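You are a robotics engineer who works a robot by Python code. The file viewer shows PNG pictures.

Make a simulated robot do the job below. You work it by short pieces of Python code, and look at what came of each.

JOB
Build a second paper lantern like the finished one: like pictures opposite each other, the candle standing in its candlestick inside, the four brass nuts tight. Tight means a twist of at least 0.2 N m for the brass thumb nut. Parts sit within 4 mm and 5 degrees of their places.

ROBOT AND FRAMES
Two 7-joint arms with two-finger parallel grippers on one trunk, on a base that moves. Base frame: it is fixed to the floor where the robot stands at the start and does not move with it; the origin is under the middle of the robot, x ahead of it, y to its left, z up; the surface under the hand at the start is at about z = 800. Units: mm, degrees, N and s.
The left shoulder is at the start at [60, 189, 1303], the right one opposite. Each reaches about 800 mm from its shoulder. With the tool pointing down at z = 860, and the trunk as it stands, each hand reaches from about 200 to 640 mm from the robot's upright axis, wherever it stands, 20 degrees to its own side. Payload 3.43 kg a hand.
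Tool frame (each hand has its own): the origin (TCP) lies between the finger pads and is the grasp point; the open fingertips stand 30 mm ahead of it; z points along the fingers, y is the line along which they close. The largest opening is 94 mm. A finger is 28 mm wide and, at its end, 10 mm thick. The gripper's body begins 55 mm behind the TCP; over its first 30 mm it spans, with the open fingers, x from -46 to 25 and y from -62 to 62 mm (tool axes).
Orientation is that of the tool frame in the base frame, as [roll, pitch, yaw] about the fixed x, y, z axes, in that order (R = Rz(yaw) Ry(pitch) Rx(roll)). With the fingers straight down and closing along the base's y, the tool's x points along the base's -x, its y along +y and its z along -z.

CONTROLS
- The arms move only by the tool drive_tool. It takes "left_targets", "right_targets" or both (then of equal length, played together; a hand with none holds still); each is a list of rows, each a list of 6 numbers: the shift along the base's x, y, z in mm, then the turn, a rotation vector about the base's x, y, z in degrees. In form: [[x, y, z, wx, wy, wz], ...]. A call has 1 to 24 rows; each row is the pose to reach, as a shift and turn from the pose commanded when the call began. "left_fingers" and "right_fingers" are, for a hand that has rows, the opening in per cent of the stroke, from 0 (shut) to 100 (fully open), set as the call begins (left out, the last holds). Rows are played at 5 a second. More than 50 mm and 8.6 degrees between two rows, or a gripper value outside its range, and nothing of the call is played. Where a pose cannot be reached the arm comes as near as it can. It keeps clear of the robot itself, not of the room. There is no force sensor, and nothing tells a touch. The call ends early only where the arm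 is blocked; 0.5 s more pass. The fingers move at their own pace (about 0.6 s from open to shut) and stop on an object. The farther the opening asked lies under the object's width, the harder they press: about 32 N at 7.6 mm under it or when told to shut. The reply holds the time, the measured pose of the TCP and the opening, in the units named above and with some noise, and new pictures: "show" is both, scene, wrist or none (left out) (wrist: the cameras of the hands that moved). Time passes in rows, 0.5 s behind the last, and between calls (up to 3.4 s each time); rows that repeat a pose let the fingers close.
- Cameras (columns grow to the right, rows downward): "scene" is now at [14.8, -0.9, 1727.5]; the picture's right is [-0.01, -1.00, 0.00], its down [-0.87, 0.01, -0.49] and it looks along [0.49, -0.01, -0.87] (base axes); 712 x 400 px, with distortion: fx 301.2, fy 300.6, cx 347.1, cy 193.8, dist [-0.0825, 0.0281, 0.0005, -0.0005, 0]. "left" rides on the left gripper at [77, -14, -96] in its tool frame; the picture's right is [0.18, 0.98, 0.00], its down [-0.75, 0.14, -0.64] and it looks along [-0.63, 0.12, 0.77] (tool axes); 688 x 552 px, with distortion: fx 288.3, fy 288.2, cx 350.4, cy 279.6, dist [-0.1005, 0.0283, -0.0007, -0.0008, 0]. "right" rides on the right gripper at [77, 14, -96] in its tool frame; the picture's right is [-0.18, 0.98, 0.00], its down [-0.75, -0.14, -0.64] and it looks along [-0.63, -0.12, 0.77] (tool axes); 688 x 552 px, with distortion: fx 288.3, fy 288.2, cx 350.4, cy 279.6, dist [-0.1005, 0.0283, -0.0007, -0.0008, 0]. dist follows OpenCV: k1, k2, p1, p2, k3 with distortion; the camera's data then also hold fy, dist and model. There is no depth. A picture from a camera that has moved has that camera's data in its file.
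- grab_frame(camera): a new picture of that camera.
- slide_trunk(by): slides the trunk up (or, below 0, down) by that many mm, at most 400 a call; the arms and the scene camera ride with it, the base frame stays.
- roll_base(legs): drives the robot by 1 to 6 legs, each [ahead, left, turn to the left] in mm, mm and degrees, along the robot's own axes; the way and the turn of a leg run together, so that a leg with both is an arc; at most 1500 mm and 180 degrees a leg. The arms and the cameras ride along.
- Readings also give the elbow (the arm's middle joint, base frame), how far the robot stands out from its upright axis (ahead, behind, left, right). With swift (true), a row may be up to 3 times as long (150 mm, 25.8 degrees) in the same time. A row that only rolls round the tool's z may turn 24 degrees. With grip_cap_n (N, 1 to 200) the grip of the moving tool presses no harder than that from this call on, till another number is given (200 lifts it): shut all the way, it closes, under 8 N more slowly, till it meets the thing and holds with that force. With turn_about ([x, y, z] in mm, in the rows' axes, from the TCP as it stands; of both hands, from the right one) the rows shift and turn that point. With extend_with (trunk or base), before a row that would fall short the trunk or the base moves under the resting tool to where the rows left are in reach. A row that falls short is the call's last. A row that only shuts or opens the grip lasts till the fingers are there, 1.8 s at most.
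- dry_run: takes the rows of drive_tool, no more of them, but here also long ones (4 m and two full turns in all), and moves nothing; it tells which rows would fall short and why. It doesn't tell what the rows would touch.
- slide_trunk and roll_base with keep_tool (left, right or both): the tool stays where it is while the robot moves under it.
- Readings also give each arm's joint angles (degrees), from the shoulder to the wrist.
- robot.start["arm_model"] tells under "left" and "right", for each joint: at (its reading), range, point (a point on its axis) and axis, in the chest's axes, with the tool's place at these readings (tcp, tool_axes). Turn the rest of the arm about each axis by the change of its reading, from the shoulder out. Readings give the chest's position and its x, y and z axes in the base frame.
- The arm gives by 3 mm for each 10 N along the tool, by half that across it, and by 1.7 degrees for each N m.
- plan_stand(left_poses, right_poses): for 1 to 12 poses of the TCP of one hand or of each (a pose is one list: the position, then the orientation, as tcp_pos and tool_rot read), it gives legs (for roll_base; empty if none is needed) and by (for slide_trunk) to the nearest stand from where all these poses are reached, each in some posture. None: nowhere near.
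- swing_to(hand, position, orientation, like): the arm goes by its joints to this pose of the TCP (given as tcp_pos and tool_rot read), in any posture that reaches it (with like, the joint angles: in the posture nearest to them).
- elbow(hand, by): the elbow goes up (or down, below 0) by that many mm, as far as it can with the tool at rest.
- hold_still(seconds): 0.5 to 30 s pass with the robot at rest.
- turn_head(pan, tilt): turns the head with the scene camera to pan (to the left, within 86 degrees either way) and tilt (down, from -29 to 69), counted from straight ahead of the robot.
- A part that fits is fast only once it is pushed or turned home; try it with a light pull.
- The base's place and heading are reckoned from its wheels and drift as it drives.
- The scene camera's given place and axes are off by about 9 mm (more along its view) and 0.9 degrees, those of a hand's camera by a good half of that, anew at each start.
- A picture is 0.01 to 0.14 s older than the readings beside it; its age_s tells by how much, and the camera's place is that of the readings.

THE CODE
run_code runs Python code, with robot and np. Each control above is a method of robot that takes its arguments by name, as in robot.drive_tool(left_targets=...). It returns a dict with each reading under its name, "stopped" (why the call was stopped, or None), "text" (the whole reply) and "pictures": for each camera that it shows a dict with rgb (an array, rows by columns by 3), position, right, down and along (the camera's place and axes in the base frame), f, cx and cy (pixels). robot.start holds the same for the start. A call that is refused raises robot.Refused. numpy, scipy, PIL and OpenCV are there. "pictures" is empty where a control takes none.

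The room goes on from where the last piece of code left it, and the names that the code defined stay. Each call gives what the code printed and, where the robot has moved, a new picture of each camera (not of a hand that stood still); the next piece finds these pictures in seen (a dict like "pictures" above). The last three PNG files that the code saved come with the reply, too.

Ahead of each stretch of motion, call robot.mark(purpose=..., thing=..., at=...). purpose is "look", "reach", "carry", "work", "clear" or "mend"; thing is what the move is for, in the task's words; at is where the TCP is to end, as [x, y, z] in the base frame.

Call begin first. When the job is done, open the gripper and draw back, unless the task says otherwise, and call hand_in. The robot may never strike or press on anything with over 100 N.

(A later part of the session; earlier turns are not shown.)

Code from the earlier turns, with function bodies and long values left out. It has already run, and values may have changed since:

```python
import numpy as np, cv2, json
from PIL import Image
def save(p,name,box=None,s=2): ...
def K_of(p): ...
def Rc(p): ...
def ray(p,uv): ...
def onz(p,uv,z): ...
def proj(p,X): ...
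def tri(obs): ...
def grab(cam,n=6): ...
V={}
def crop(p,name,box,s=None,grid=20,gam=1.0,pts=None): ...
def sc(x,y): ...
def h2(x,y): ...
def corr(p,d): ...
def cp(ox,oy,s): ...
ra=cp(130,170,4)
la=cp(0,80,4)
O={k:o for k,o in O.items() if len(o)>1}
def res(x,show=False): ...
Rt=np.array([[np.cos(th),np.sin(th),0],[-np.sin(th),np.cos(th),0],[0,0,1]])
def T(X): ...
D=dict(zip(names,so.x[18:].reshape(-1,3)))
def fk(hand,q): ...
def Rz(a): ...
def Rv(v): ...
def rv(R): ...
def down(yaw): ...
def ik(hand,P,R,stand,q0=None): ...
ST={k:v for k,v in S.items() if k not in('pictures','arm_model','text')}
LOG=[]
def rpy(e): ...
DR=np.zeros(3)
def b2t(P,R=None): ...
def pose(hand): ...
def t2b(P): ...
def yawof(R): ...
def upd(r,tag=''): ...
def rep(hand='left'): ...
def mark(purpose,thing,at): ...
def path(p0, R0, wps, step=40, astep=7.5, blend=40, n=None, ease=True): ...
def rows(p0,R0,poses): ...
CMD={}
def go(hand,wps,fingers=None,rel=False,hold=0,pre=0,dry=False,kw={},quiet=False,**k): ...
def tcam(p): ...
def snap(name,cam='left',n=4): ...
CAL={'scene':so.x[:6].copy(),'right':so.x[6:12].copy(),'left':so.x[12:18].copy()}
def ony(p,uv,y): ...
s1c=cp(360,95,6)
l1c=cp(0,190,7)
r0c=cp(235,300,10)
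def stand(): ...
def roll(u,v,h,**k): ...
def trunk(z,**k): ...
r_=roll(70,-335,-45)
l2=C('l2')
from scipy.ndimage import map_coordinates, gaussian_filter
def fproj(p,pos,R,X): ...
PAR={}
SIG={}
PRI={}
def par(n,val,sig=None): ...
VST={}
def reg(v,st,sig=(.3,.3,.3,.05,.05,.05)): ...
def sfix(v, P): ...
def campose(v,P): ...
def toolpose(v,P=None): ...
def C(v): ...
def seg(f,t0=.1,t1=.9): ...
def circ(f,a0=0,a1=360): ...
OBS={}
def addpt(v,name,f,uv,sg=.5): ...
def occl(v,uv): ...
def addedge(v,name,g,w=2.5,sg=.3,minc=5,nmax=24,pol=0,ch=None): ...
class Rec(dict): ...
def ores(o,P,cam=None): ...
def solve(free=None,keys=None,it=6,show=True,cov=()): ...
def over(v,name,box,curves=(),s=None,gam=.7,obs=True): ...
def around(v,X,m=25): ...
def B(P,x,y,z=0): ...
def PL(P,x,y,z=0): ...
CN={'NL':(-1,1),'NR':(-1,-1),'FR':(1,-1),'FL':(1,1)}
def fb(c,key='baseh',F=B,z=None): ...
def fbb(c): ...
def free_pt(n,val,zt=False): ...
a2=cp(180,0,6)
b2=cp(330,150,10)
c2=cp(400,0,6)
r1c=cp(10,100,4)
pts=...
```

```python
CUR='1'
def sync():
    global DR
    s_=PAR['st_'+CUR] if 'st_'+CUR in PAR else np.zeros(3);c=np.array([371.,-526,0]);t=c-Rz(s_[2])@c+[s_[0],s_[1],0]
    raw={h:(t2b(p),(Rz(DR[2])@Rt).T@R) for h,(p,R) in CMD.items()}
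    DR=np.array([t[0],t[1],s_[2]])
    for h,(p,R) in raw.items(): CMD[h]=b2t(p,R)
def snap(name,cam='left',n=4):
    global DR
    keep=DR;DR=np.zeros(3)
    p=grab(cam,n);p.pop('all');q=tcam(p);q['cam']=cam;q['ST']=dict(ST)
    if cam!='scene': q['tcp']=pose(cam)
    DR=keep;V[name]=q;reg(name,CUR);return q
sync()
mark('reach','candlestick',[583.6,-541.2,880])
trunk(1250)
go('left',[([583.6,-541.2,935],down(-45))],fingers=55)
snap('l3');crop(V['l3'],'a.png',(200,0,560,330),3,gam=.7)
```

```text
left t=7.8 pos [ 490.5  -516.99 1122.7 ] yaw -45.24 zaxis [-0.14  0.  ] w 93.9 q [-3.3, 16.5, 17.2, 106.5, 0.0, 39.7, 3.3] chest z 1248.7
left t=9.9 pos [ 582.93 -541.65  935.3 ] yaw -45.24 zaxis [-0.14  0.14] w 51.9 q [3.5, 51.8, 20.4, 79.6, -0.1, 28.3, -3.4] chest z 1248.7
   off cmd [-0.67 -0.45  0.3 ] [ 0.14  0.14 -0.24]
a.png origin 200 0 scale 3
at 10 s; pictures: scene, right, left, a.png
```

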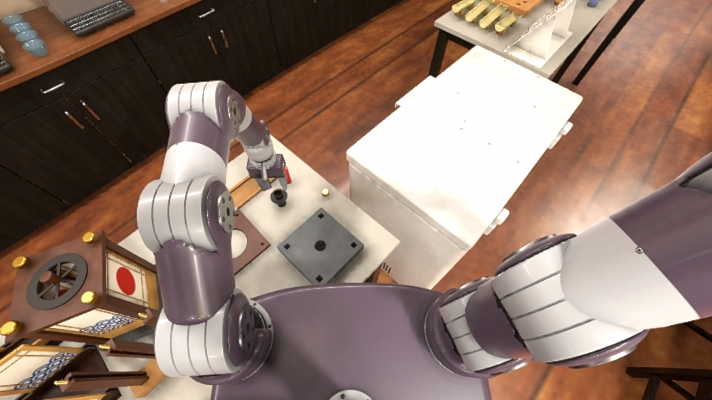

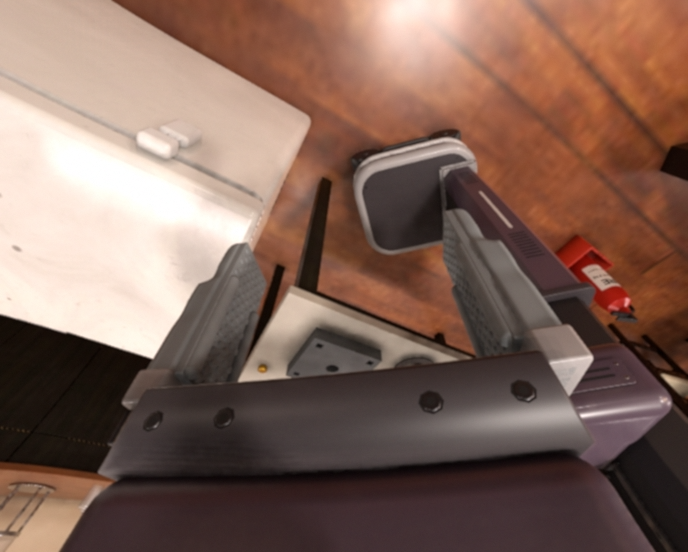

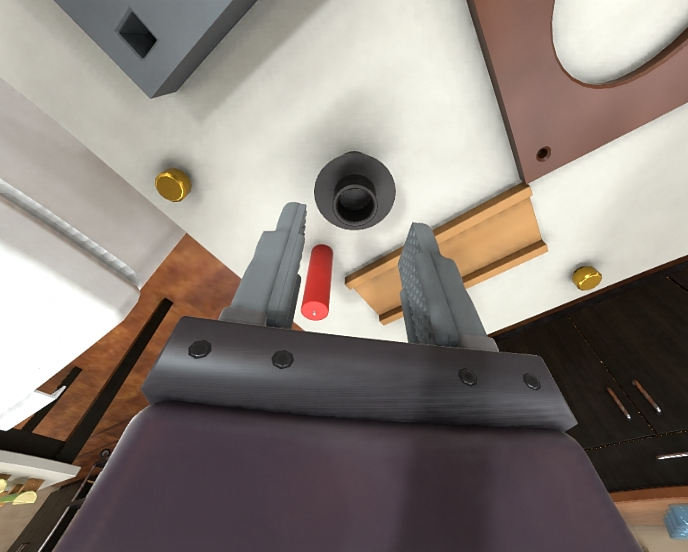

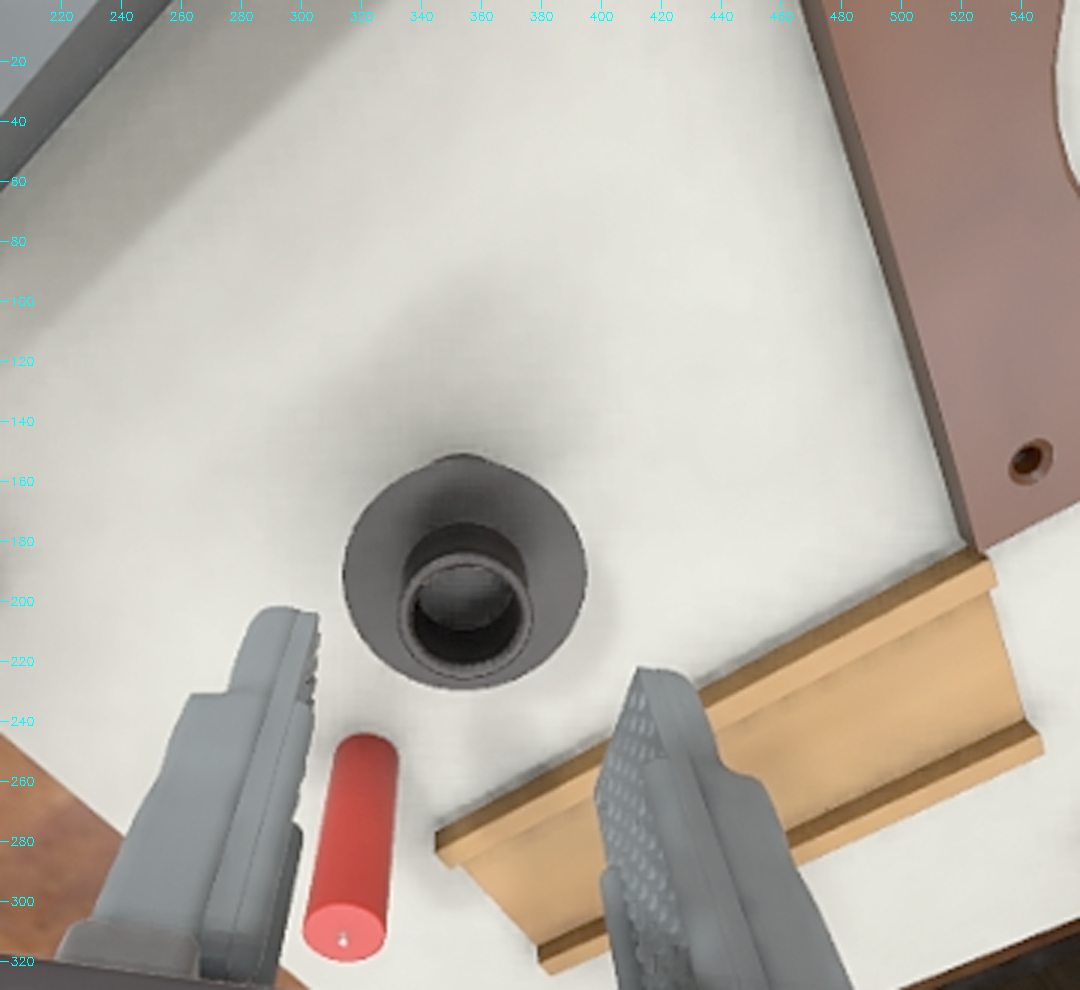

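```python
crop(V['l3'],'a.png',(265,190,445,310),7,gam=.8,grid=10)
crop(V['l0'],'b.png',(220,185,490,320),5,gam=.8,grid=10)
crop(V['l3'],'c.png',(100,0,220,215),5,gam=.7,grid=10)
for v in('l3','l0'):
    p,R=toolpose(v);w=V[v]['ST']['left_width']/2
    print(v,proj(C(v),[p+R@[x,y,30] for x in(14,-14) for y in(-w,w)]).tolist())
```

```text
a.png origin 265 190 scale 7
b.png origin 220 185 scale 5
c.png origin 100 0 scale 5
l3 [[305.685323075343, 203.80877620607544], [408.10873954932316, 220.71093206270905], [301.52057283608383, 250.3786103304686], [393.3231345948019, 263.8090813045409]]
l0 [[260.9853227213445, 193.50085300122097], [445.54881074746686, 223.69956486577917], [261.77130282823566, 241.61629822780515], [427.3690839026001, 265.69743039407746]]
at 10 s; pictures: a.png, b.png, c.png
```

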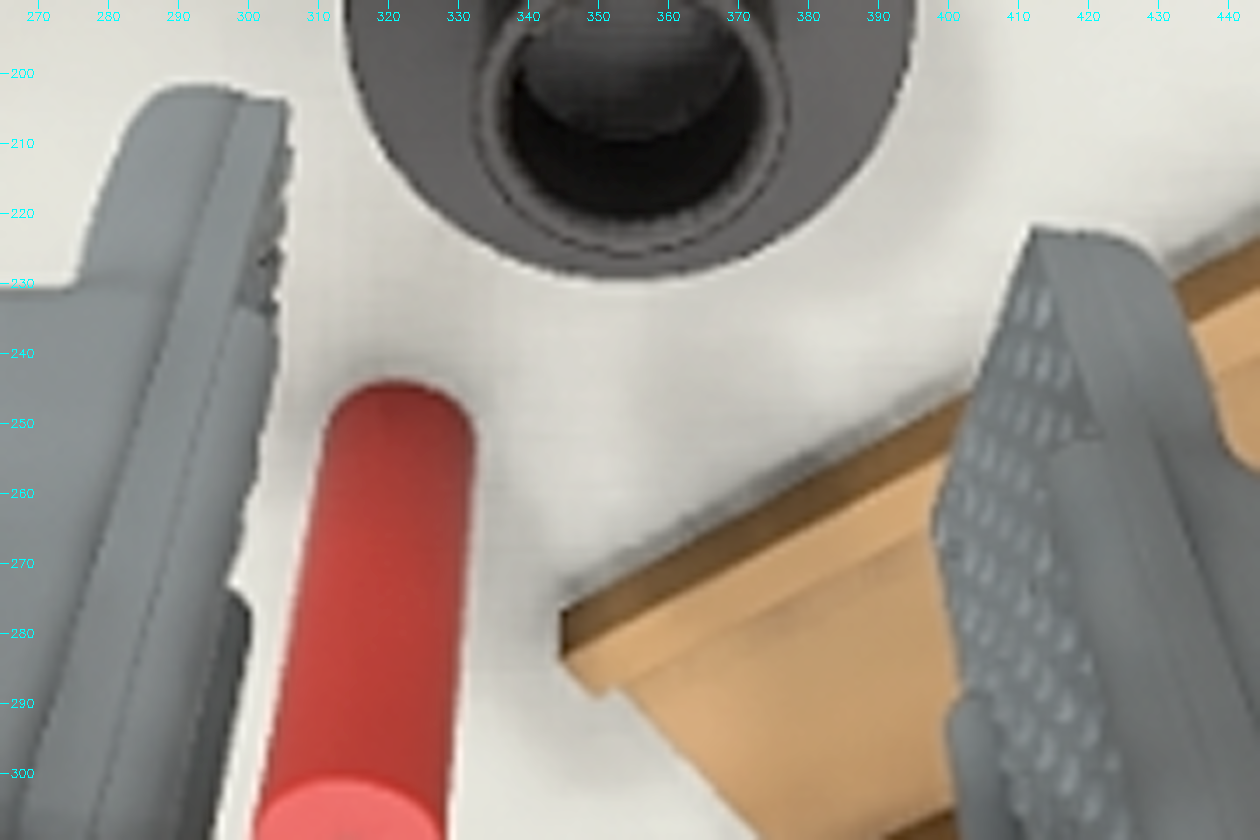

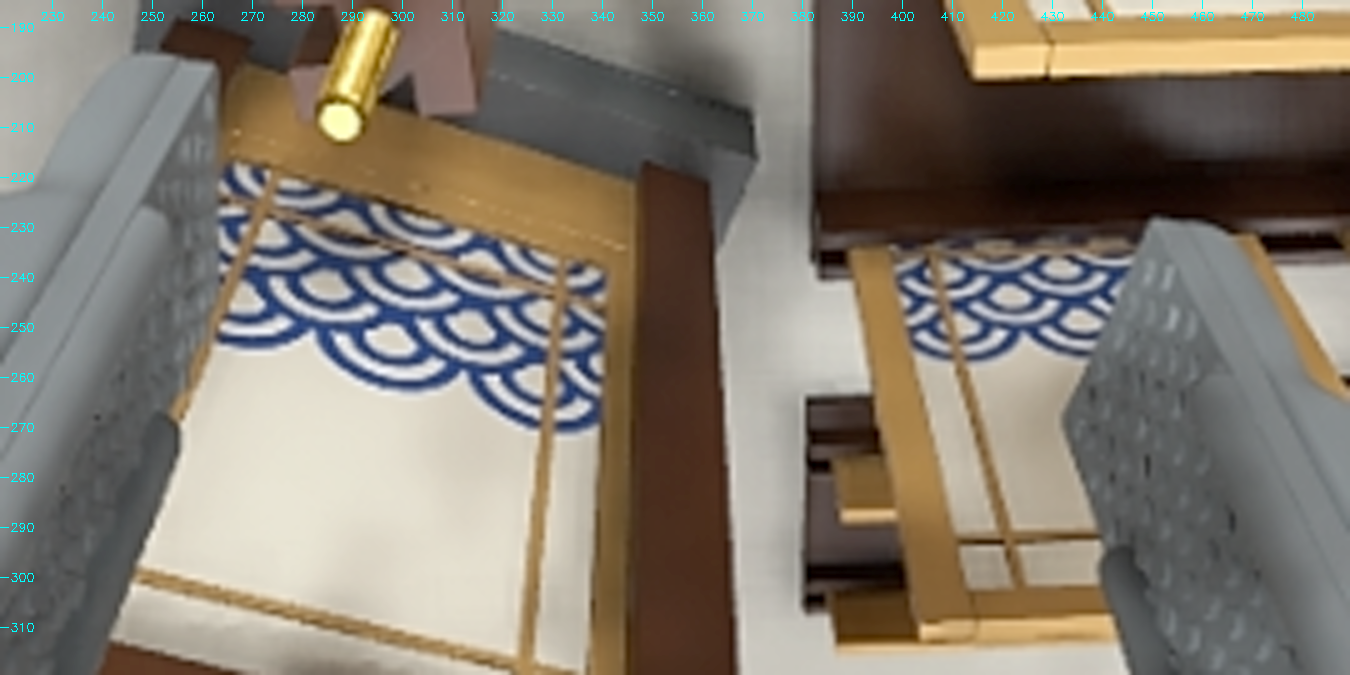

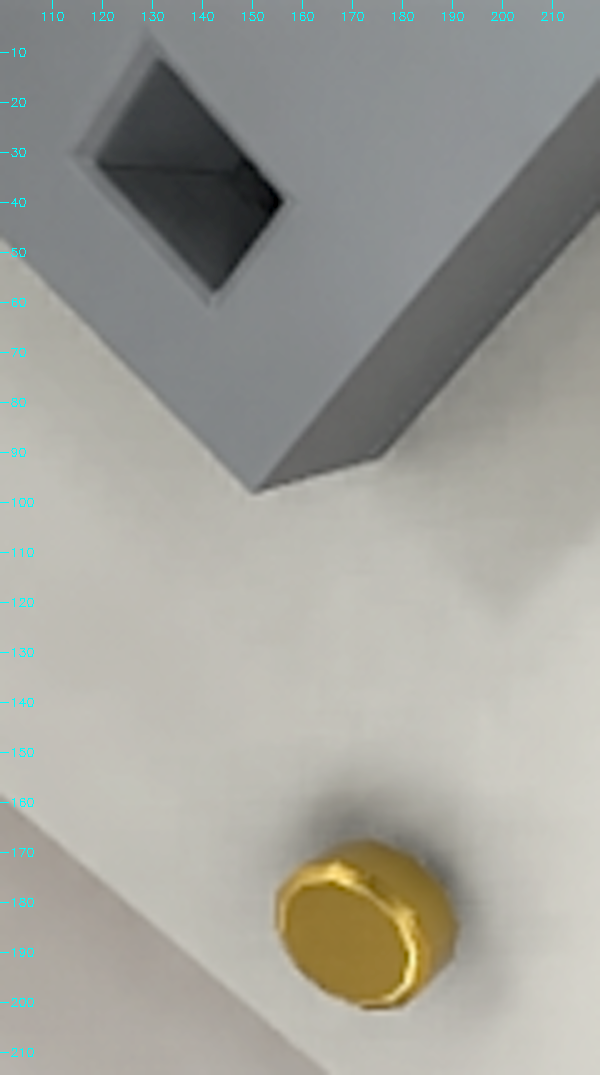

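```python
par('fing',[14,0.3,30],[.7,.6,.4])
def addfing(v,sx,sy,uv,sg=.4):
    def g(P,t,v=None):
        p,R=toolpose(v,P);f=P['fing'];w=V[v]['ST']['left_width']/2;X=p+R@[sx*f[0],sy*(w+f[1]),f[2]];return np.array([X,X])
    OBS[(v,'fing%d%d'%(sx,sy))]=(v,g,np.zeros(2),np.array([uv,uv],float),np.eye(2),sg)
addfing('l3',1,-1,(305.5,203.7));addfing('l3',1,1,(411.8,221.8));addfing('l3',-1,1,(397.8,264.0),.6)
addfing('l0',1,-1,(262.3,197.5),.6);addfing('l0',1,1,(450.3,228.0));addfing('l0',-1,1,(432,267.5),.6)
c3=cp(100,0,5);a3=cp(200,0,3)
addpt('l3','bFR',fb('FR'),c3(253,494));addpt('l3','bFRb',fbb('FR'),c3(380,458));addpt('l3','sFR',fb('FR','pitch'),c3(183,171),.8)
addpt('l3','pFR',fb('FR','pitch',PL),a3(1031,461));addpt('l3','cup',free_pt('cup',0),a3(466,615));addpt('l3','ctop',free_pt('ctop',0),a3(345,931))
solve(cov=['cal_left','fing','base','basez','tabz','cup','ctop'])
def gripmask(v):
    im=V[v]['rgb'];m=np.zeros(im.shape[:2],np.uint8)
    cv2.fillPoly(m,[np.array([(175,312),(545,350),(585,430),(688,552),(40,552),(110,365),(135,295)])],1)
    p,R=toolpose(v);w=V[v]['ST']['left_width']/2
    for sy in(-1,1):
        X=[p+R@[x,sy*(w+y),z] for x in(-16,16) for y,z in((-2,32),(12,32),(18,12),(22,-45),(-3,-45))]
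        cv2.fillConvexPoly(m,cv2.convexHull(proj(C(v),X).astype(np.int32)),1)
    V[v]['mask']=cv2.dilate(m,np.ones((5,5),np.uint8))
for v in('l0','l1','l2','l3'): gripmask(v)
SIDES=[('NL','NR'),('NR','FR'),('FR','FL'),('FL','NL')]
CUR_={}
for a,b in SIDES:
    CUR_['b'+a+b]=seg(lambda P,a=a,b=b:(fb(a)(P),fb(b)(P)),.03,.97)
    CUR_['p'+a+b]=seg(lambda P,a=a,b=b:(fb(a,'plateh',PL)(P),fb(b,'plateh',PL)(P)),.03,.97)
    CUR_['pb'+a+b]=seg(lambda P,a=a,b=b:(np.r_[fb(a,'plateh',PL)(P)[:2],P['tabz'][0]],np.r_[fb(b,'plateh',PL)(P)[:2],P['tabz'][0]]),.03,.97)
    CUR_['bb'+a+b]=seg(lambda P,a=a,b=b:(fbb(a)(P),fbb(b)(P)),.03,.97)
par('pan',[844.,25.5]);par('cupr',[13.]);par('candr',[9.5]);par('pegr',[12.5])
CUR_['pan']=circ(lambda P:(np.r_[P['cup'][:2],P['pan'][0]],P['pan'][1]))
CUR_['cupo']=circ(lambda P:(P['cup'],P['cupr'][0]))
CUR_['ctopc']=circ(lambda P:(P['ctop'],P['candr'][0]))
CUR_['cbot']=circ(lambda P:(np.r_[P['ctop'][:2],P['tabz'][0]],P['candr'][0]),60,210)
for v in('l2','l3'):
    for k in['pan','ctopc','cbot']: addedge(v,k,CUR_[k],w=4)
solve(show=False)
for it in range(2):
    for v in('l2','l3'):
        for k in['pan','ctopc','cbot','bNRFR','bFRFL','bFLNL','pNLNR','pNRFR','pFRFL','pFLNL']: addedge(v,k,CUR_[k],w=1.5)
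    addedge('l3','bbFRFL',CUR_['bbFRFL'],w=2)
    solve(show=it==1,cov=['cal_left','fing','st_1','base','basez','baseh','pitch','tabz','plate','platez','plateh','cup','pan','ctop','candr'] if it else [])
over('l3','a.png',(100,0,600,330),[CUR_[k] for k in('pan','cupo','ctopc')],s=2)
over('l3','b.png',(290,140,410,330),[CUR_[k] for k in('cupo',)],s=5)
```

```text
l2 32 mad 0.18 [ 0.17  0.02  0.15  0.01 -0.03  0.02] []
r0 48 mad 0.09 [ 0.01  0.05 -0.08  0.02  0.01  0.  ] [('bNR', -0.7)]
r1 30 mad 0.18 [ 0.03 -0.02  0.03 -0.   -0.01  0.01] [('bNR', -0.8)]
s1 36 mad 0.14 [-0.    0.01 -0.01  0.01  0.   -0.  ] [('pcNR', 0.2)]
l1 8 mad 0.05 [ 0.01 -0.05  0.08 -0.03 -0.01 -0.01] []
l0 30 mad 0.06 [-0.06  0.02 -0.06  0.02  0.02 -0.01] [('fing1-1', -2.7), ('fing11', -1.8), ('fing-11', -0.9)]
s0 32 mad 0.08 [ 0.01 -0.01  0.02 -0.01 -0.01 -0.  ] []
l3 18 mad 0.18 [-0.16 -0.02 -0.14 -0.    0.   -0.02] [('sFR', 1.2)]
cal_left [-1.66 -0.22 -1.71 -0.65 -0.43  0.4 ] +- [0.27 0.41 1.11 0.1  0.08 0.1 ]
fing [13.74  0.92 29.96] +- [0.22 0.27 0.39]
base [ 370.18 -518.8    -0.29] +- [0.64 0.73 0.15]
basez [833.3] +- [1.1]
tabz [800.33] +- [1.09]
cup [ 583.37 -541.04  863.75] +- [0.9  1.02 1.44]
ctop [ 633.35 -614.36  877.02] +- [1.29 1.3  1.59]
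l2 221 mad 0.14 [ 0.28  0.15  0.43  0.05 -0.04  0.04] []
r0 48 mad 0.10 [-0.04  0.13 -0.14  0.04  0.01 -0.01] [('bNR', -1.0), ('bNLb', -0.5)]
r1 30 mad 0.19 [ 0.12  0.02  0.1   0.   -0.03  0.02] [('bNR', -1.0)]
s1 36 mad 0.14 [ 0.    0.01 -0.01  0.01  0.   -0.  ] [('pcNR', 0.4)]
l1 8 mad 0.10 [-0.01 -0.11  0.11 -0.05 -0.01 -0.01] []
l0 30 mad 0.05 [-0.09 -0.06 -0.02 -0.    0.02 -0.02] [('fing1-1', -2.7), ('fing11', -1.7), ('fing-11', -0.8)]
s0 32 mad 0.07 [ 0.01 -0.01  0.02 -0.01 -0.01 -0.  ] []
l3 135 mad 0.08 [-0.27 -0.14 -0.52 -0.02 -0.01 -0.03] [('pFR', 0.1)]
cal_left [-1.77  0.01 -1.85 -0.54 -0.41  0.37] +- [0.25 0.38 1.08 0.08 0.08 0.09]
fing [13.78  0.97 30.02] +- [0.23 0.27 0.39]
st_1 [1.44 3.66 0.63] +- [0.84 0.84 0.13]
base [ 370.74 -517.46   -0.14] +- [0.64 0.7  0.13]
basez [834.73] +- [1.02]
baseh [91.73] +- [0.15]
pitch [69.66] +- [0.15]
tabz [801.02] +- [1.03]
plate [ 582.49 -336.13   -1.78] +- [0.73 0.76 0.14]
platez [811.91] +- [1.12]
plateh [88.18] +- [0.16]
cup [ 582.89 -539.24  865.49] +- [0.81 0.91 1.31]
pan [850.09  27.38] +- [1.51 0.18]
ctop [ 633.   -611.77  879.01] +- [0.87 1.01 1.01]
candr [10.77] +- [0.11]
a.png origin 100 0 scale 2
b.png origin 290 140 scale 5
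at 10 s; pictures: a.png, b.png
```

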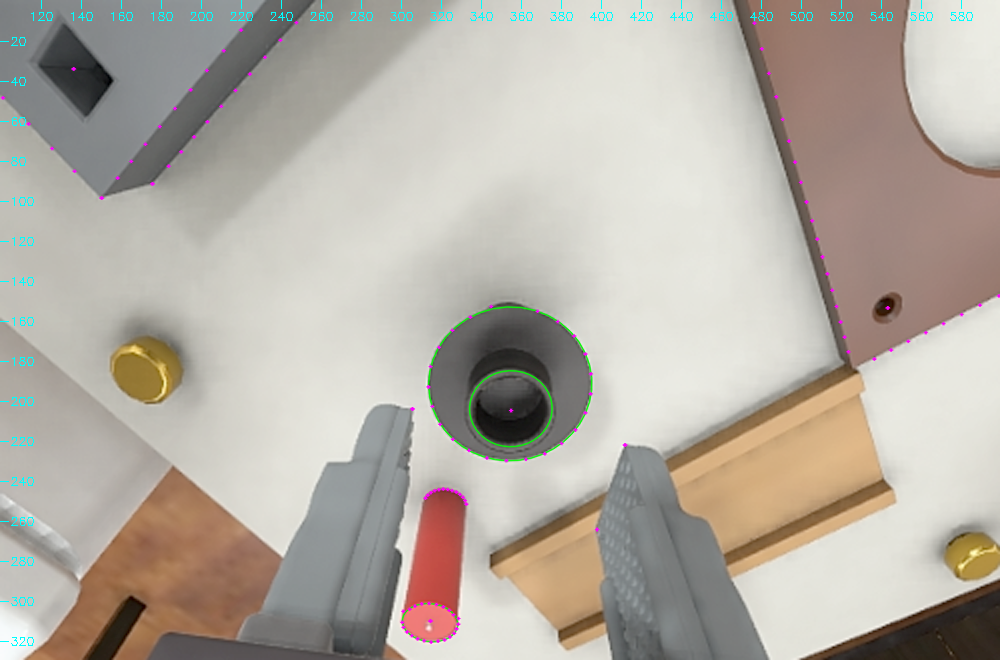

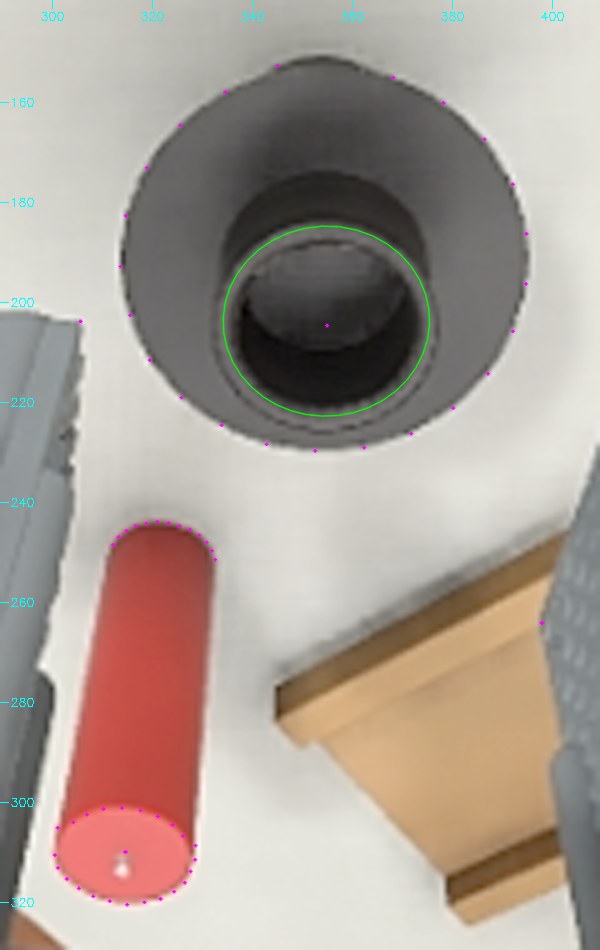

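```python
for v in('l0','l1','l2','l3','r0','r1','r2'):
    p,R=V[v]['tcp'];print(v,R.T@(V[v]['position']-p),rv(R.T@Rc(V[v])))
for tag,st in LOG:
    for h in('left','right'):
        p,R,_=fk(h,st[h+'_joint angles']);A=np.array(st['chest axes']).T
        print(tag,h,A@p+st['chest position']-st[h+'_tcp_pos'],end='  ')
    print()
```

```text
l0 [ 76.47 -13.57 -98.14] [-33.32 -27.61  75.98]
l1 [ 77.17 -16.57 -95.54] [-33.44 -27.43  76.  ]
l2 [ 76.56 -14.37 -95.77] [-33.31 -27.49  75.91]
l3 [ 77.87 -14.62 -97.13] [-33.35 -27.58  75.85]
r0 [ 76.07  14.6  -97.57] [-28.94 -34.97  96.05]
r1 [ 76.45  14.   -96.47] [-28.8  -35.01  96.04]
r2 [ 77.49  13.21 -97.39] [-28.95 -34.95  96.01]
 left [-2.46 -0.68 -0.67]   right [-2.26  0.33 -0.13]  
roll left [-0.79 -0.22  1.76]  roll right [-2.29 -0.98  0.68]  
trunk left [-1.94  1.71  1.23]  trunk right [-0.58  1.02 -0.62]  
left left [-1.85  1.6   0.66]  left right [-0.6   1.59 -1.08]
at 10 s; pictures: none, as the robot has not moved
```

```python
print(seen['left']['position'],robot.grab_frame(camera='left')['pictures']['left']['position'],t2b(V['l3']['position']))
for v in('l0','l1','l2','l3'): print(v,V[v]['position']@Rt)
MS={'left':[],'right':[]};CP={}
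for v in('l0','l1','l2','l3','r0','r1','r2'):
    p,R=V[v]['tcp'];MS[V[v]['cam']].append(np.r_[R.T@(V[v]['position']-p),rv(R.T@Rc(V[v]))])
MT={'left':(np.array([77,-14,-96.2]),Rv(np.mean(MS['left'],0)[3:])),'right':(np.array([77,14,-96.2]),Rv(np.mean(MS['right'],0)[3:]))}
def tool_from_cam(p,hand):
    R=Rc(p)@MT[hand][1].T;return np.array(p['position'])-R@MT[hand][0],R
def readcam(hand):
    p=robot.grab_frame(camera=hand)['pictures'][hand];CP[hand]=tool_from_cam(p,hand)
    R=rpy(ST[hand+'_tool_rot']);MS[hand].append(np.r_[R.T@(p['position']-ST[hand+'_tcp_pos']),rv(R.T@Rc(p))])
def pose(hand):
    if hand not in CP: readcam(hand)
    return b2t(*CP[hand])
def upd(r,tag=''):
    ST.update({k:v for k,v in r.items() if k not in('pictures','text')});LOG.append((tag,dict(ST)));CP.clear()
    if r.get('stopped'): print('STOPPED:',r['stopped'],'\n',r['text'])
def snap(name,cam='left',n=4):
    global DR
    keep=DR;DR=np.zeros(3)
    p=grab(cam,n);p.pop('all');q=tcam(p);q['cam']=cam;q['ST']=dict(ST);DR=keep
    if cam!='scene': q['tcp']=tool_from_cam(q,cam)
    V[name]=q;reg(name,CUR,(.15,.15,.15,.025,.025,.025))
    if cam=='left': gripmask(name)
    return q
for v in VST:
    SIG['v_'+v][:]=(.15,.15,.15,.025,.025,.025)
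    if 'tcp' in V[v]: V[v]['tcp']=tool_from_cam(V[v],V[v]['cam'])
del OBS[('l3','sFR')]
solve(cov=['cal_left','fing','st_1','base','basez','baseh','pitch','tabz','plate','platez','plateh','cup','pan','ctop','candr'])
sync();rep();print(CMD['left'][0])
```

```text
[ 617.3 -367.4 1032.7] [ 617.3 -367.4 1032.7] [ 616.21 -370.38 1032.7 ]
l0 [ 346.4  153.1 1222.1]
l1 [ 344.8  150.7 1272.3]
l2 [ 520.1 -365.8 1271.6]
l3 [ 617.3 -367.4 1032.7]
l2 221 mad 0.17 [ 0.13  0.1   0.17  0.03 -0.02  0.02] []
r0 48 mad 0.11 [-0.01  0.05 -0.05  0.02  0.01 -0.  ] [('bNR', -1.0), ('bNLb', -0.5)]
r1 30 mad 0.25 [ 0.05  0.01  0.04  0.   -0.02  0.01] [('bNR', -1.0)]
s1 36 mad 0.12 [-0.  0. -0.  0.  0.  0.] [('pcNR', 0.4)]
l1 8 mad 0.30 [-0.01 -0.04  0.05 -0.02 -0.   -0.  ] [('cup', 0.4)]
l0 30 mad 0.05 [-0.04 -0.02 -0.01 -0.    0.01 -0.  ] [('fing-11', 0.7)]
s0 32 mad 0.09 [ 0.   -0.    0.01 -0.   -0.   -0.  ] []
l3 133 mad 0.09 [-0.13 -0.1  -0.23 -0.01  0.   -0.01] []
cal_left [-2.36 -0.15 -3.63 -0.64 -0.31  0.38] +- [0.19 0.34 0.94 0.05 0.06 0.07]
fing [13.76  0.9  30.15] +- [0.2  0.25 0.39]
st_1 [2.14 3.59 0.72] +- [0.64 0.62 0.12]
base [ 370.83 -517.41   -0.01] +- [0.47 0.5  0.12]
basez [836.36] +- [0.91]
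baseh [91.59] +- [0.13]
pitch [69.63] +- [0.14]
tabz [802.4] +- [0.92]
plate [ 581.88 -335.82   -1.61] +- [0.59 0.61 0.13]
platez [814.01] +- [1.]
plateh [88.] +- [0.13]
cup [ 583.03 -538.76  866.59] +- [0.63 0.72 1.25]
pan [851.19  27.47] +- [1.44 0.17]
ctop [ 633.33 -611.21  880.44] +- [0.66 0.79 0.91]
candr [10.78] +- [0.11]
left t=9.9 pos [ 582.18 -538.47  936.27] yaw -44.92 zaxis [-0.15  0.07] w 51.9 q [3.5, 51.8, 20.4, 79.6, -0.1, 28.3, -3.4] chest z 1248.7
[ 583.88 -538.14  935.  ]
at 10 s; pictures: none, as the robot has not moved
```

```python
mark('reach','candlestick',[583,-538.8,886])
go('left',[([583.0,-538.8,886],down(-45))],step=25)
snap('l4')
for it in range(2):
    for k in['pan','ctopc','cbot','bNRFR','bFRFL','pNRFR','pFRFL']: addedge('l4',k,CUR_[k],w=3 if it==0 else 1.5)
    solve(show=['l2','l3','l4'] if it else False,cov=['cal_left','fing','st_1','base','basez','tabz','cup','pan','ctop','candr'] if it else [])
sync();rep()
over('l4','a.png',(250,130,470,330),[CUR_[k] for k in('pan','cupo')],s=4)
```

```text
left t=11.2 pos [ 584.31 -538.9   885.23] yaw -44.91 zaxis [ 0.03 -0.12] w 51.9 q [3.7, 59.6, 21.2, 74.3, -0.2, 24.7, -3.5] chest z 1247.6
   off cmd [ 1.31 -0.1  -0.77] [-0.12 -0.03  0.08]
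l2 221 mad 0.20 [ 0.11  0.11  0.17  0.03 -0.01  0.02] []
l3 133 mad 0.10 [ 0.2  -0.3  -0.21 -0.02 -0.01  0.01] []
l4 51 mad 0.05 [-0.31  0.19 -0.01  0.01  0.   -0.02] []
cal_left [-2.37 -0.42 -3.96 -0.75 -0.32  0.42] +- [0.18 0.33 0.93 0.05 0.05 0.07]
fing [13.8   0.96 30.14] +- [0.2  0.25 0.39]
st_1 [1.76 3.63 0.69] +- [0.63 0.61 0.11]
base [ 370.83 -517.49   -0.08] +- [0.46 0.49 0.12]
basez [836.42] +- [0.88]
tabz [802.41] +- [0.9]
cup [ 583.02 -539.06  866.62] +- [0.62 0.69 1.24]
pan [851.29  27.51] +- [1.43 0.17]
ctop [ 633.47 -611.79  880.44] +- [0.64 0.74 0.9 ]
candr [10.81] +- [0.11]
left t=11.2 pos [ 583.91 -538.98  885.23] yaw -44.95 zaxis [ 0.03 -0.12] w 51.9 q [3.7, 59.6, 21.2, 74.3, -0.2, 24.7, -3.5] chest z 1247.6
a.png origin 250 130 scale 4
at 11 s; pictures: scene, left, a.png
```

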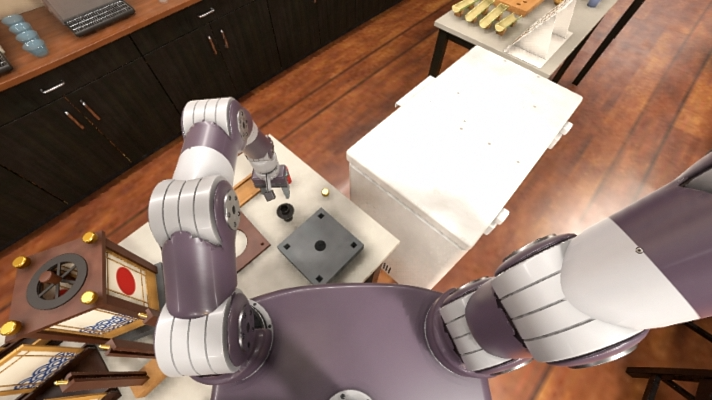

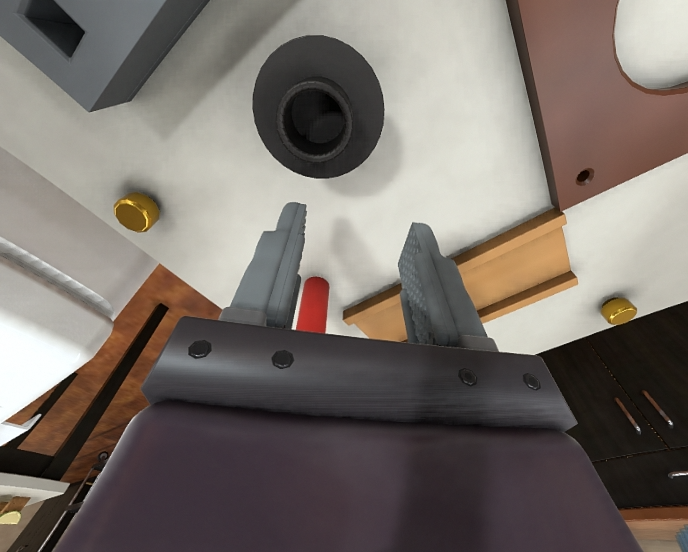

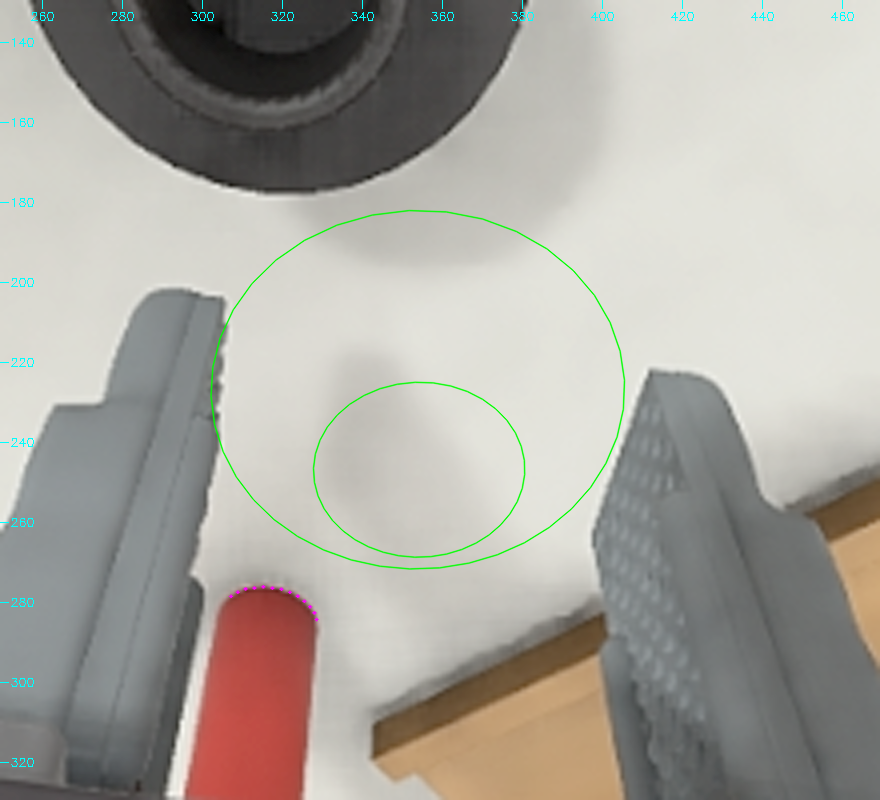

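```python
snap('s4','scene');snap('l4b');snap('r4','right')
print(np.abs(V['l4b']['rgb'].astype(int)-V['l4']['rgb']).mean(), V['l4b']['position'],V['l4']['position'])
crop(V['l4b'],'a.png',(230,20,410,200),6,gam=.5,grid=10)
crop(V['s4'],'b.png',(240,150,370,290),7,gam=.6,grid=10)
crop(V['r1'],'c.png',(65,215,125,260),16,gam=.6,grid=10)
print(LOG[-1][1])
```

```text
2.208694072295248 [ 518.04 -499.68  981.3 ] [ 518.04 -499.68  981.3 ]
a.png origin 230 20 scale 6
b.png origin 240 150 scale 7
c.png origin 65 215 scale 16
{'stopped': None, 'time_s': 11.2, 'left_tcp_pos': [690.6, -396.2, 883.2], 'left_tool_rot': [179.9, 0.2, 147.7], 'left_width': 51.9, 'left_joint angles': [3.7, 59.6, 21.2, 74.3, -0.2, 24.7, -3.5], 'left_elbow': [561.9, -324.2, 1320.8], 'right_tcp_pos': [33.3, -768.2, 1162.9], 'right_tool_rot': [-179.9, 0.2, -127.5], 'right_width': 93.8, 'right_joint angles': [71.5, 0.7, 13.7, 125.9, 0.4, 39.8, -156.6], 'right_elbow': [81.0, -571.6, 1552.7], 'trunk travel left (down, up)': [-822.0, 168.0], 'robot x, y, heading': [151.9, -308.8, -32.2], 'stands out': [551.0, 242.0, 266.0, 553.0], 'chest position': [149.8, -310.1, 1247.6], 'chest axes': [[0.8451, -0.5346, -0.0012], [0.5346, 0.8451, 0.0005], [0.0007, -0.0011, 1.0]], 'head pan, tilt': [-0.8, 60.3], "left joints allow a turn about the tool's z of": [170.0, -170.0], "right joints allow a turn about the tool's z of": [330.0, -10.0]}
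at 11 s; pictures: a.png, b.png, c.png
```

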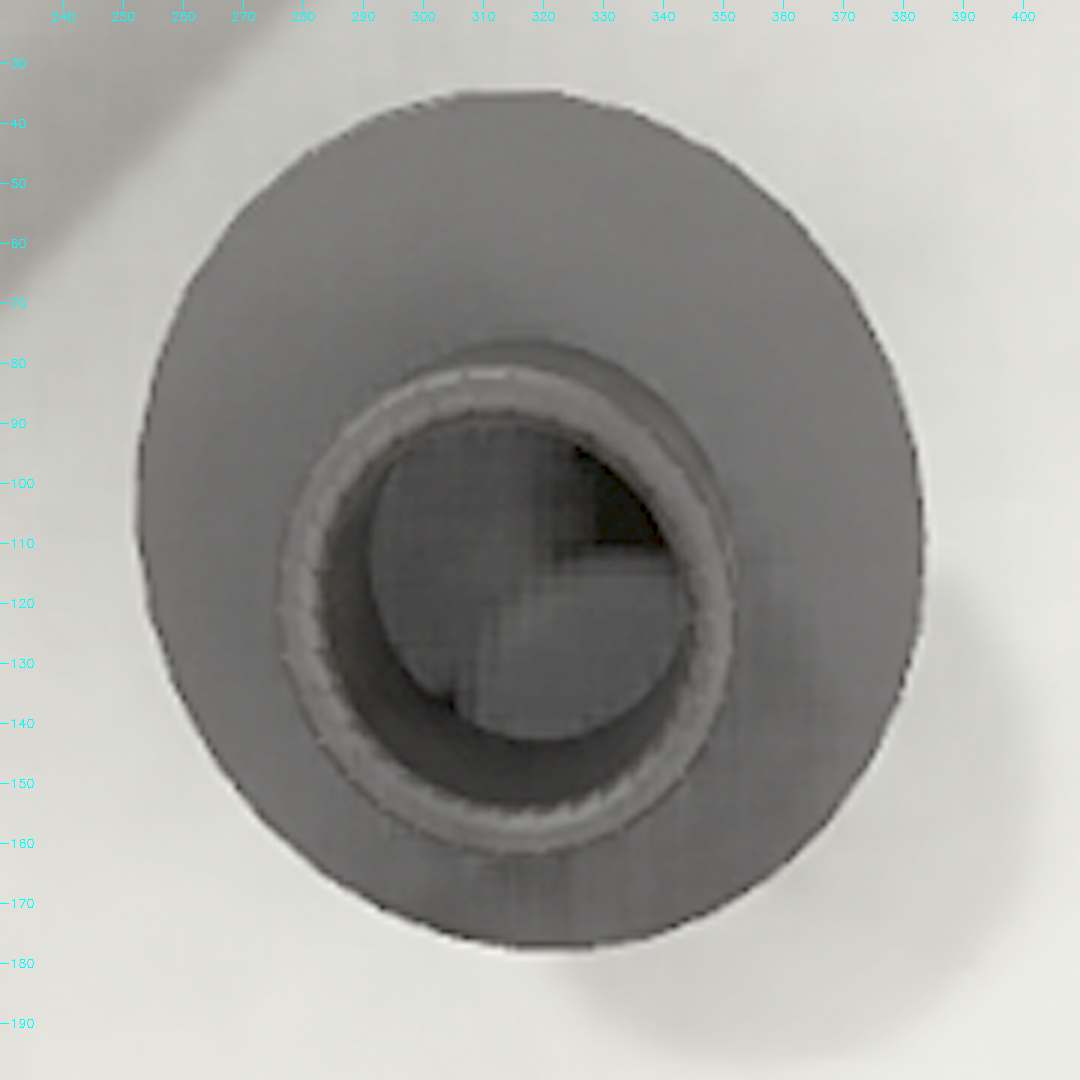

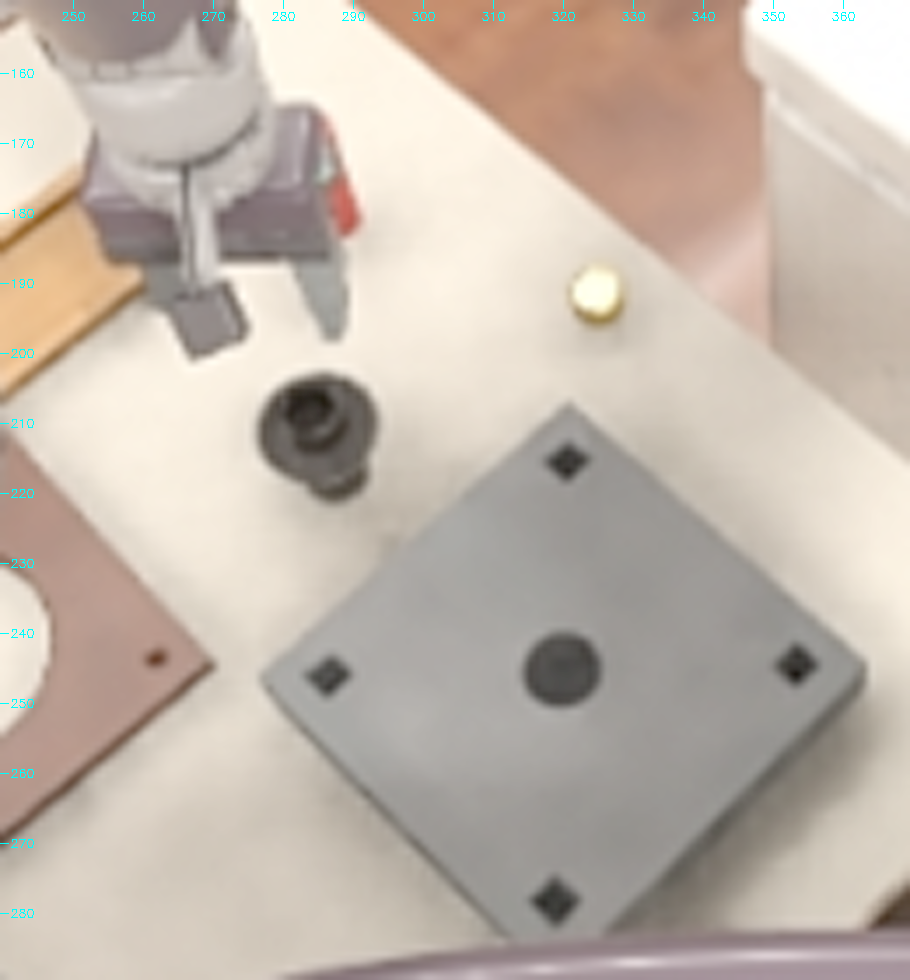

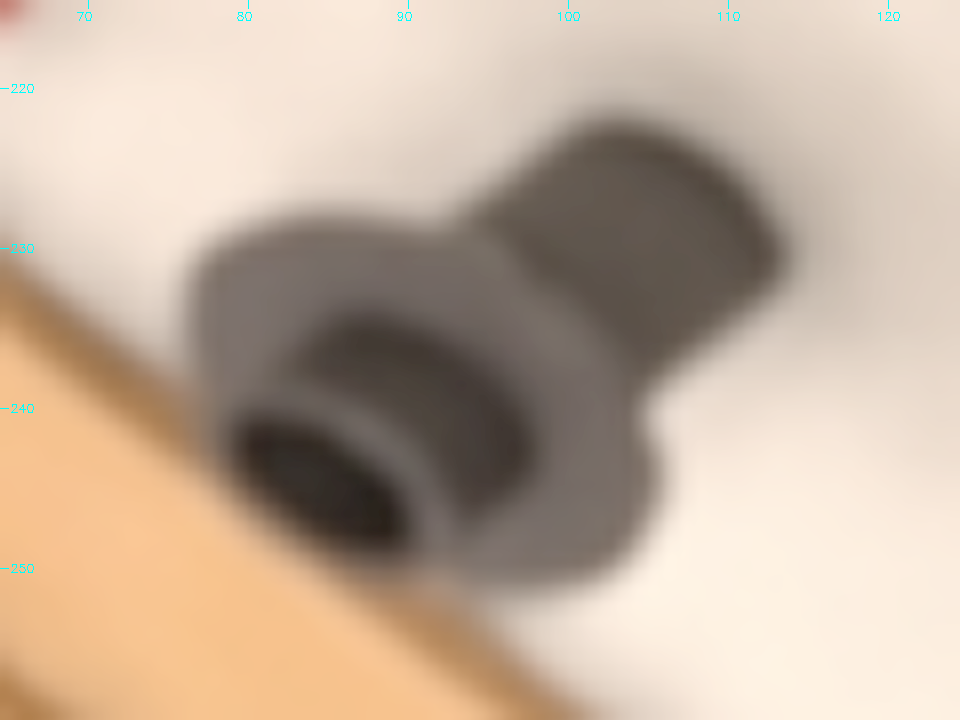

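```python
OBS.pop(('l4','pan'),None)
a4=cp(230,20,6)
x=onz(C('l4'),a4(531,521),851);par('cs2',x[:2]);print(x)
par('cupb',[850.])
CUR_['pan2']=circ(lambda P:(np.r_[P['cs2'],P['pan'][0]],P['pan'][1]))
CUR_['cupo2']=circ(lambda P:(np.r_[P['cs2'],P['cup'][2]],P['cupr'][0]))
CUR_['cupb2']=circ(lambda P:(np.r_[P['cs2'],P['cupb'][0]],P['cupr'][0]))
PAR['cupr'][:]=14.5
over('l4','a.png',(230,20,410,200),[CUR_[k] for k in('pan2','cupo2','cupb2')],s=5,gam=.5)
for it in range(3):
    addedge('l4','pan2',CUR_['pan2'],w=[10,4,1.5][it],nmax=40,minc=15)
    solve(show=['l2','l3','l4'] if it==2 else False,cov=['cal_left','fing','basez','tabz','cup','pan','cs2'] if it==2 else [])
over('l4','b.png',(230,20,410,200),[CUR_[k] for k in('pan2','cupo2','cupb2')],s=5,gam=.5)
over('l3','c.png',(305,140,405,240),[CUR_[k] for k in('pan','cupo')]+[circ(lambda P:(np.r_[P['cup'][:2],P['cupb'][0]],P['cupr'][0]))],s=9,gam=.5)
```

```text
[ 525.1  -517.15  851.  ]
a.png origin 230 20 scale 5
l2 221 mad 0.19 [ 0.11  0.09  0.17  0.03 -0.01  0.02] []
l3 133 mad 0.10 [ 0.2  -0.29 -0.22 -0.02 -0.01  0.01] []
l4 91 mad 0.08 [-0.31  0.2   0.    0.01  0.   -0.02] []
cal_left [-2.38 -0.41 -3.89 -0.75 -0.31  0.42] +- [0.18 0.33 0.93 0.05 0.05 0.07]
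fing [13.79  0.94 30.13] +- [0.2  0.25 0.39]
basez [836.38] +- [0.88]
tabz [802.36] +- [0.9]
cup [ 583.28 -539.37  865.92] +- [0.59 0.67 1.17]
pan [850.24  27.57] +- [1.24 0.17]
cs2 [ 527.72 -519.39] +- [0.51 0.6 ]
b.png origin 230 20 scale 5
c.png origin 305 140 scale 9
at 11 s; pictures: a.png, b.png, c.png
```

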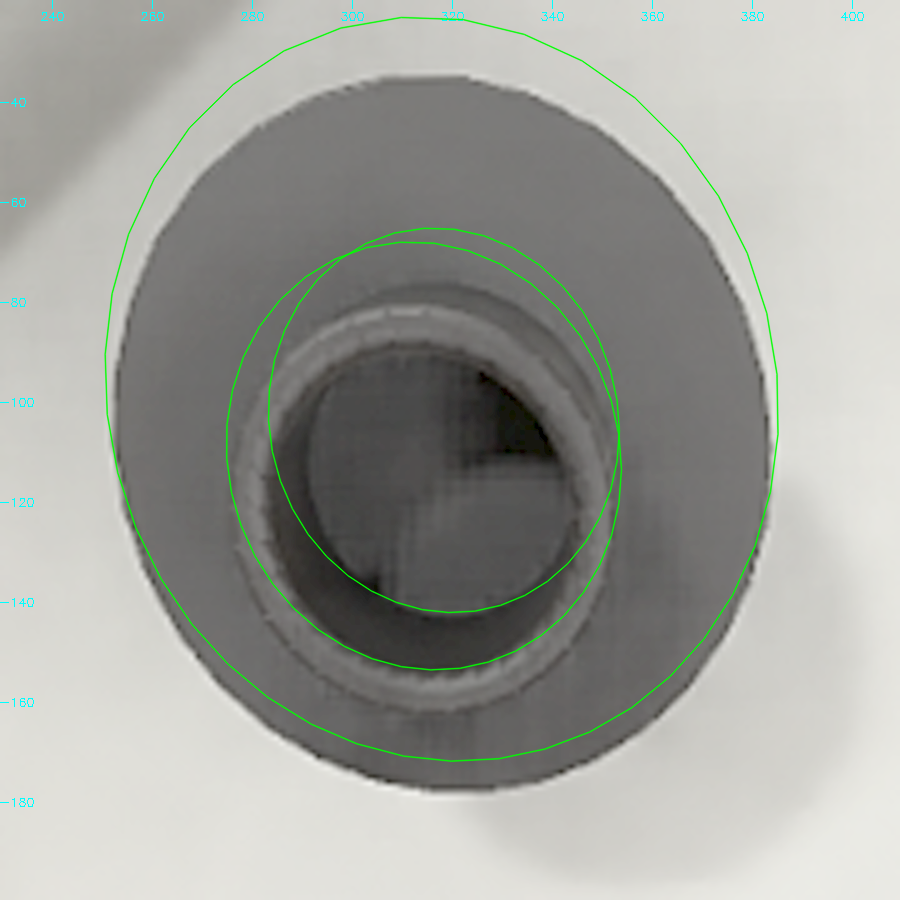

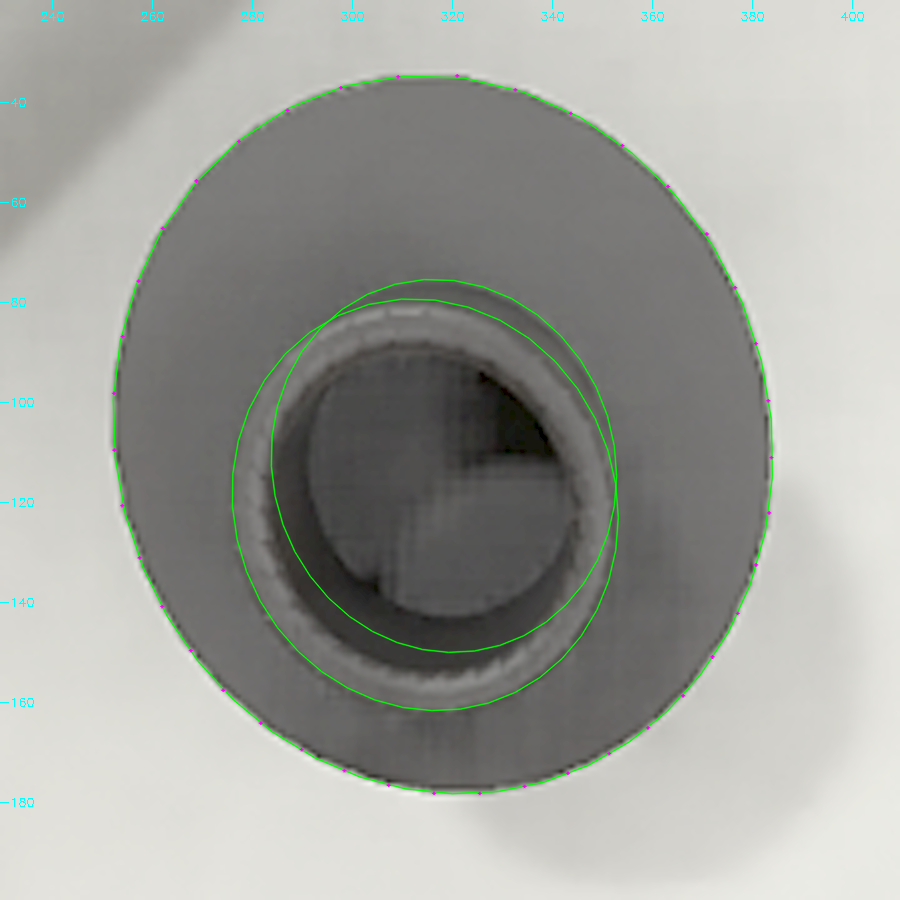

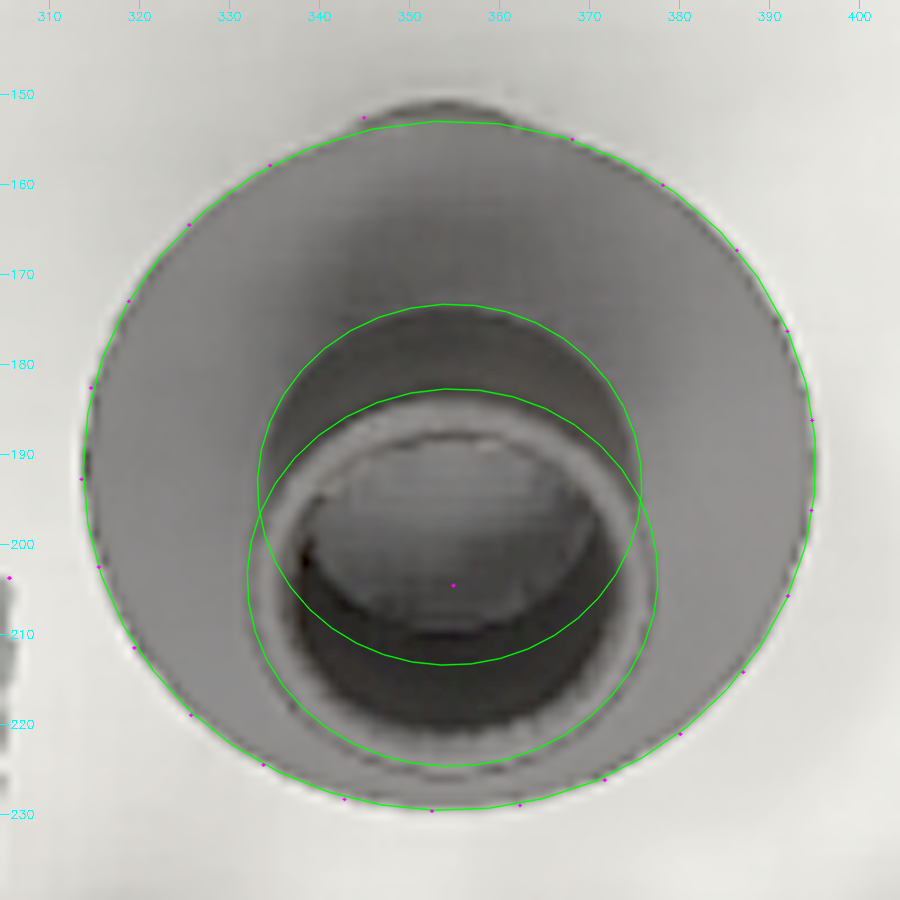

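```python
sync();p,R=pose('left');x=PAR['cs2']
mark('mend','candlestick',[x[0],x[1],887])
go('left',[([p[0]-3,p[1]+1,915],down(-45)),([x[0],x[1],915],down(-45)),([x[0],x[1],887],down(-45))],fingers=66,step=22,blend=12)
snap('l5')
over('l5','a.png',(250,130,470,330),[CUR_[k] for k in('pan2','cupo2')],s=4)
```

```text
left t=13.1 pos [ 527.76 -519.06  887.31] yaw -44.98 zaxis [ 0.09 -0.01] w 62.0 q [0.4, 51.3, 27.9, 85.8, -0.4, 14.8, 0.0] chest z 1247.6
   off cmd [0.03 0.33 0.31] [-0.01 -0.09  0.02]
a.png origin 250 130 scale 4
at 13 s; pictures: scene, left, a.png
```

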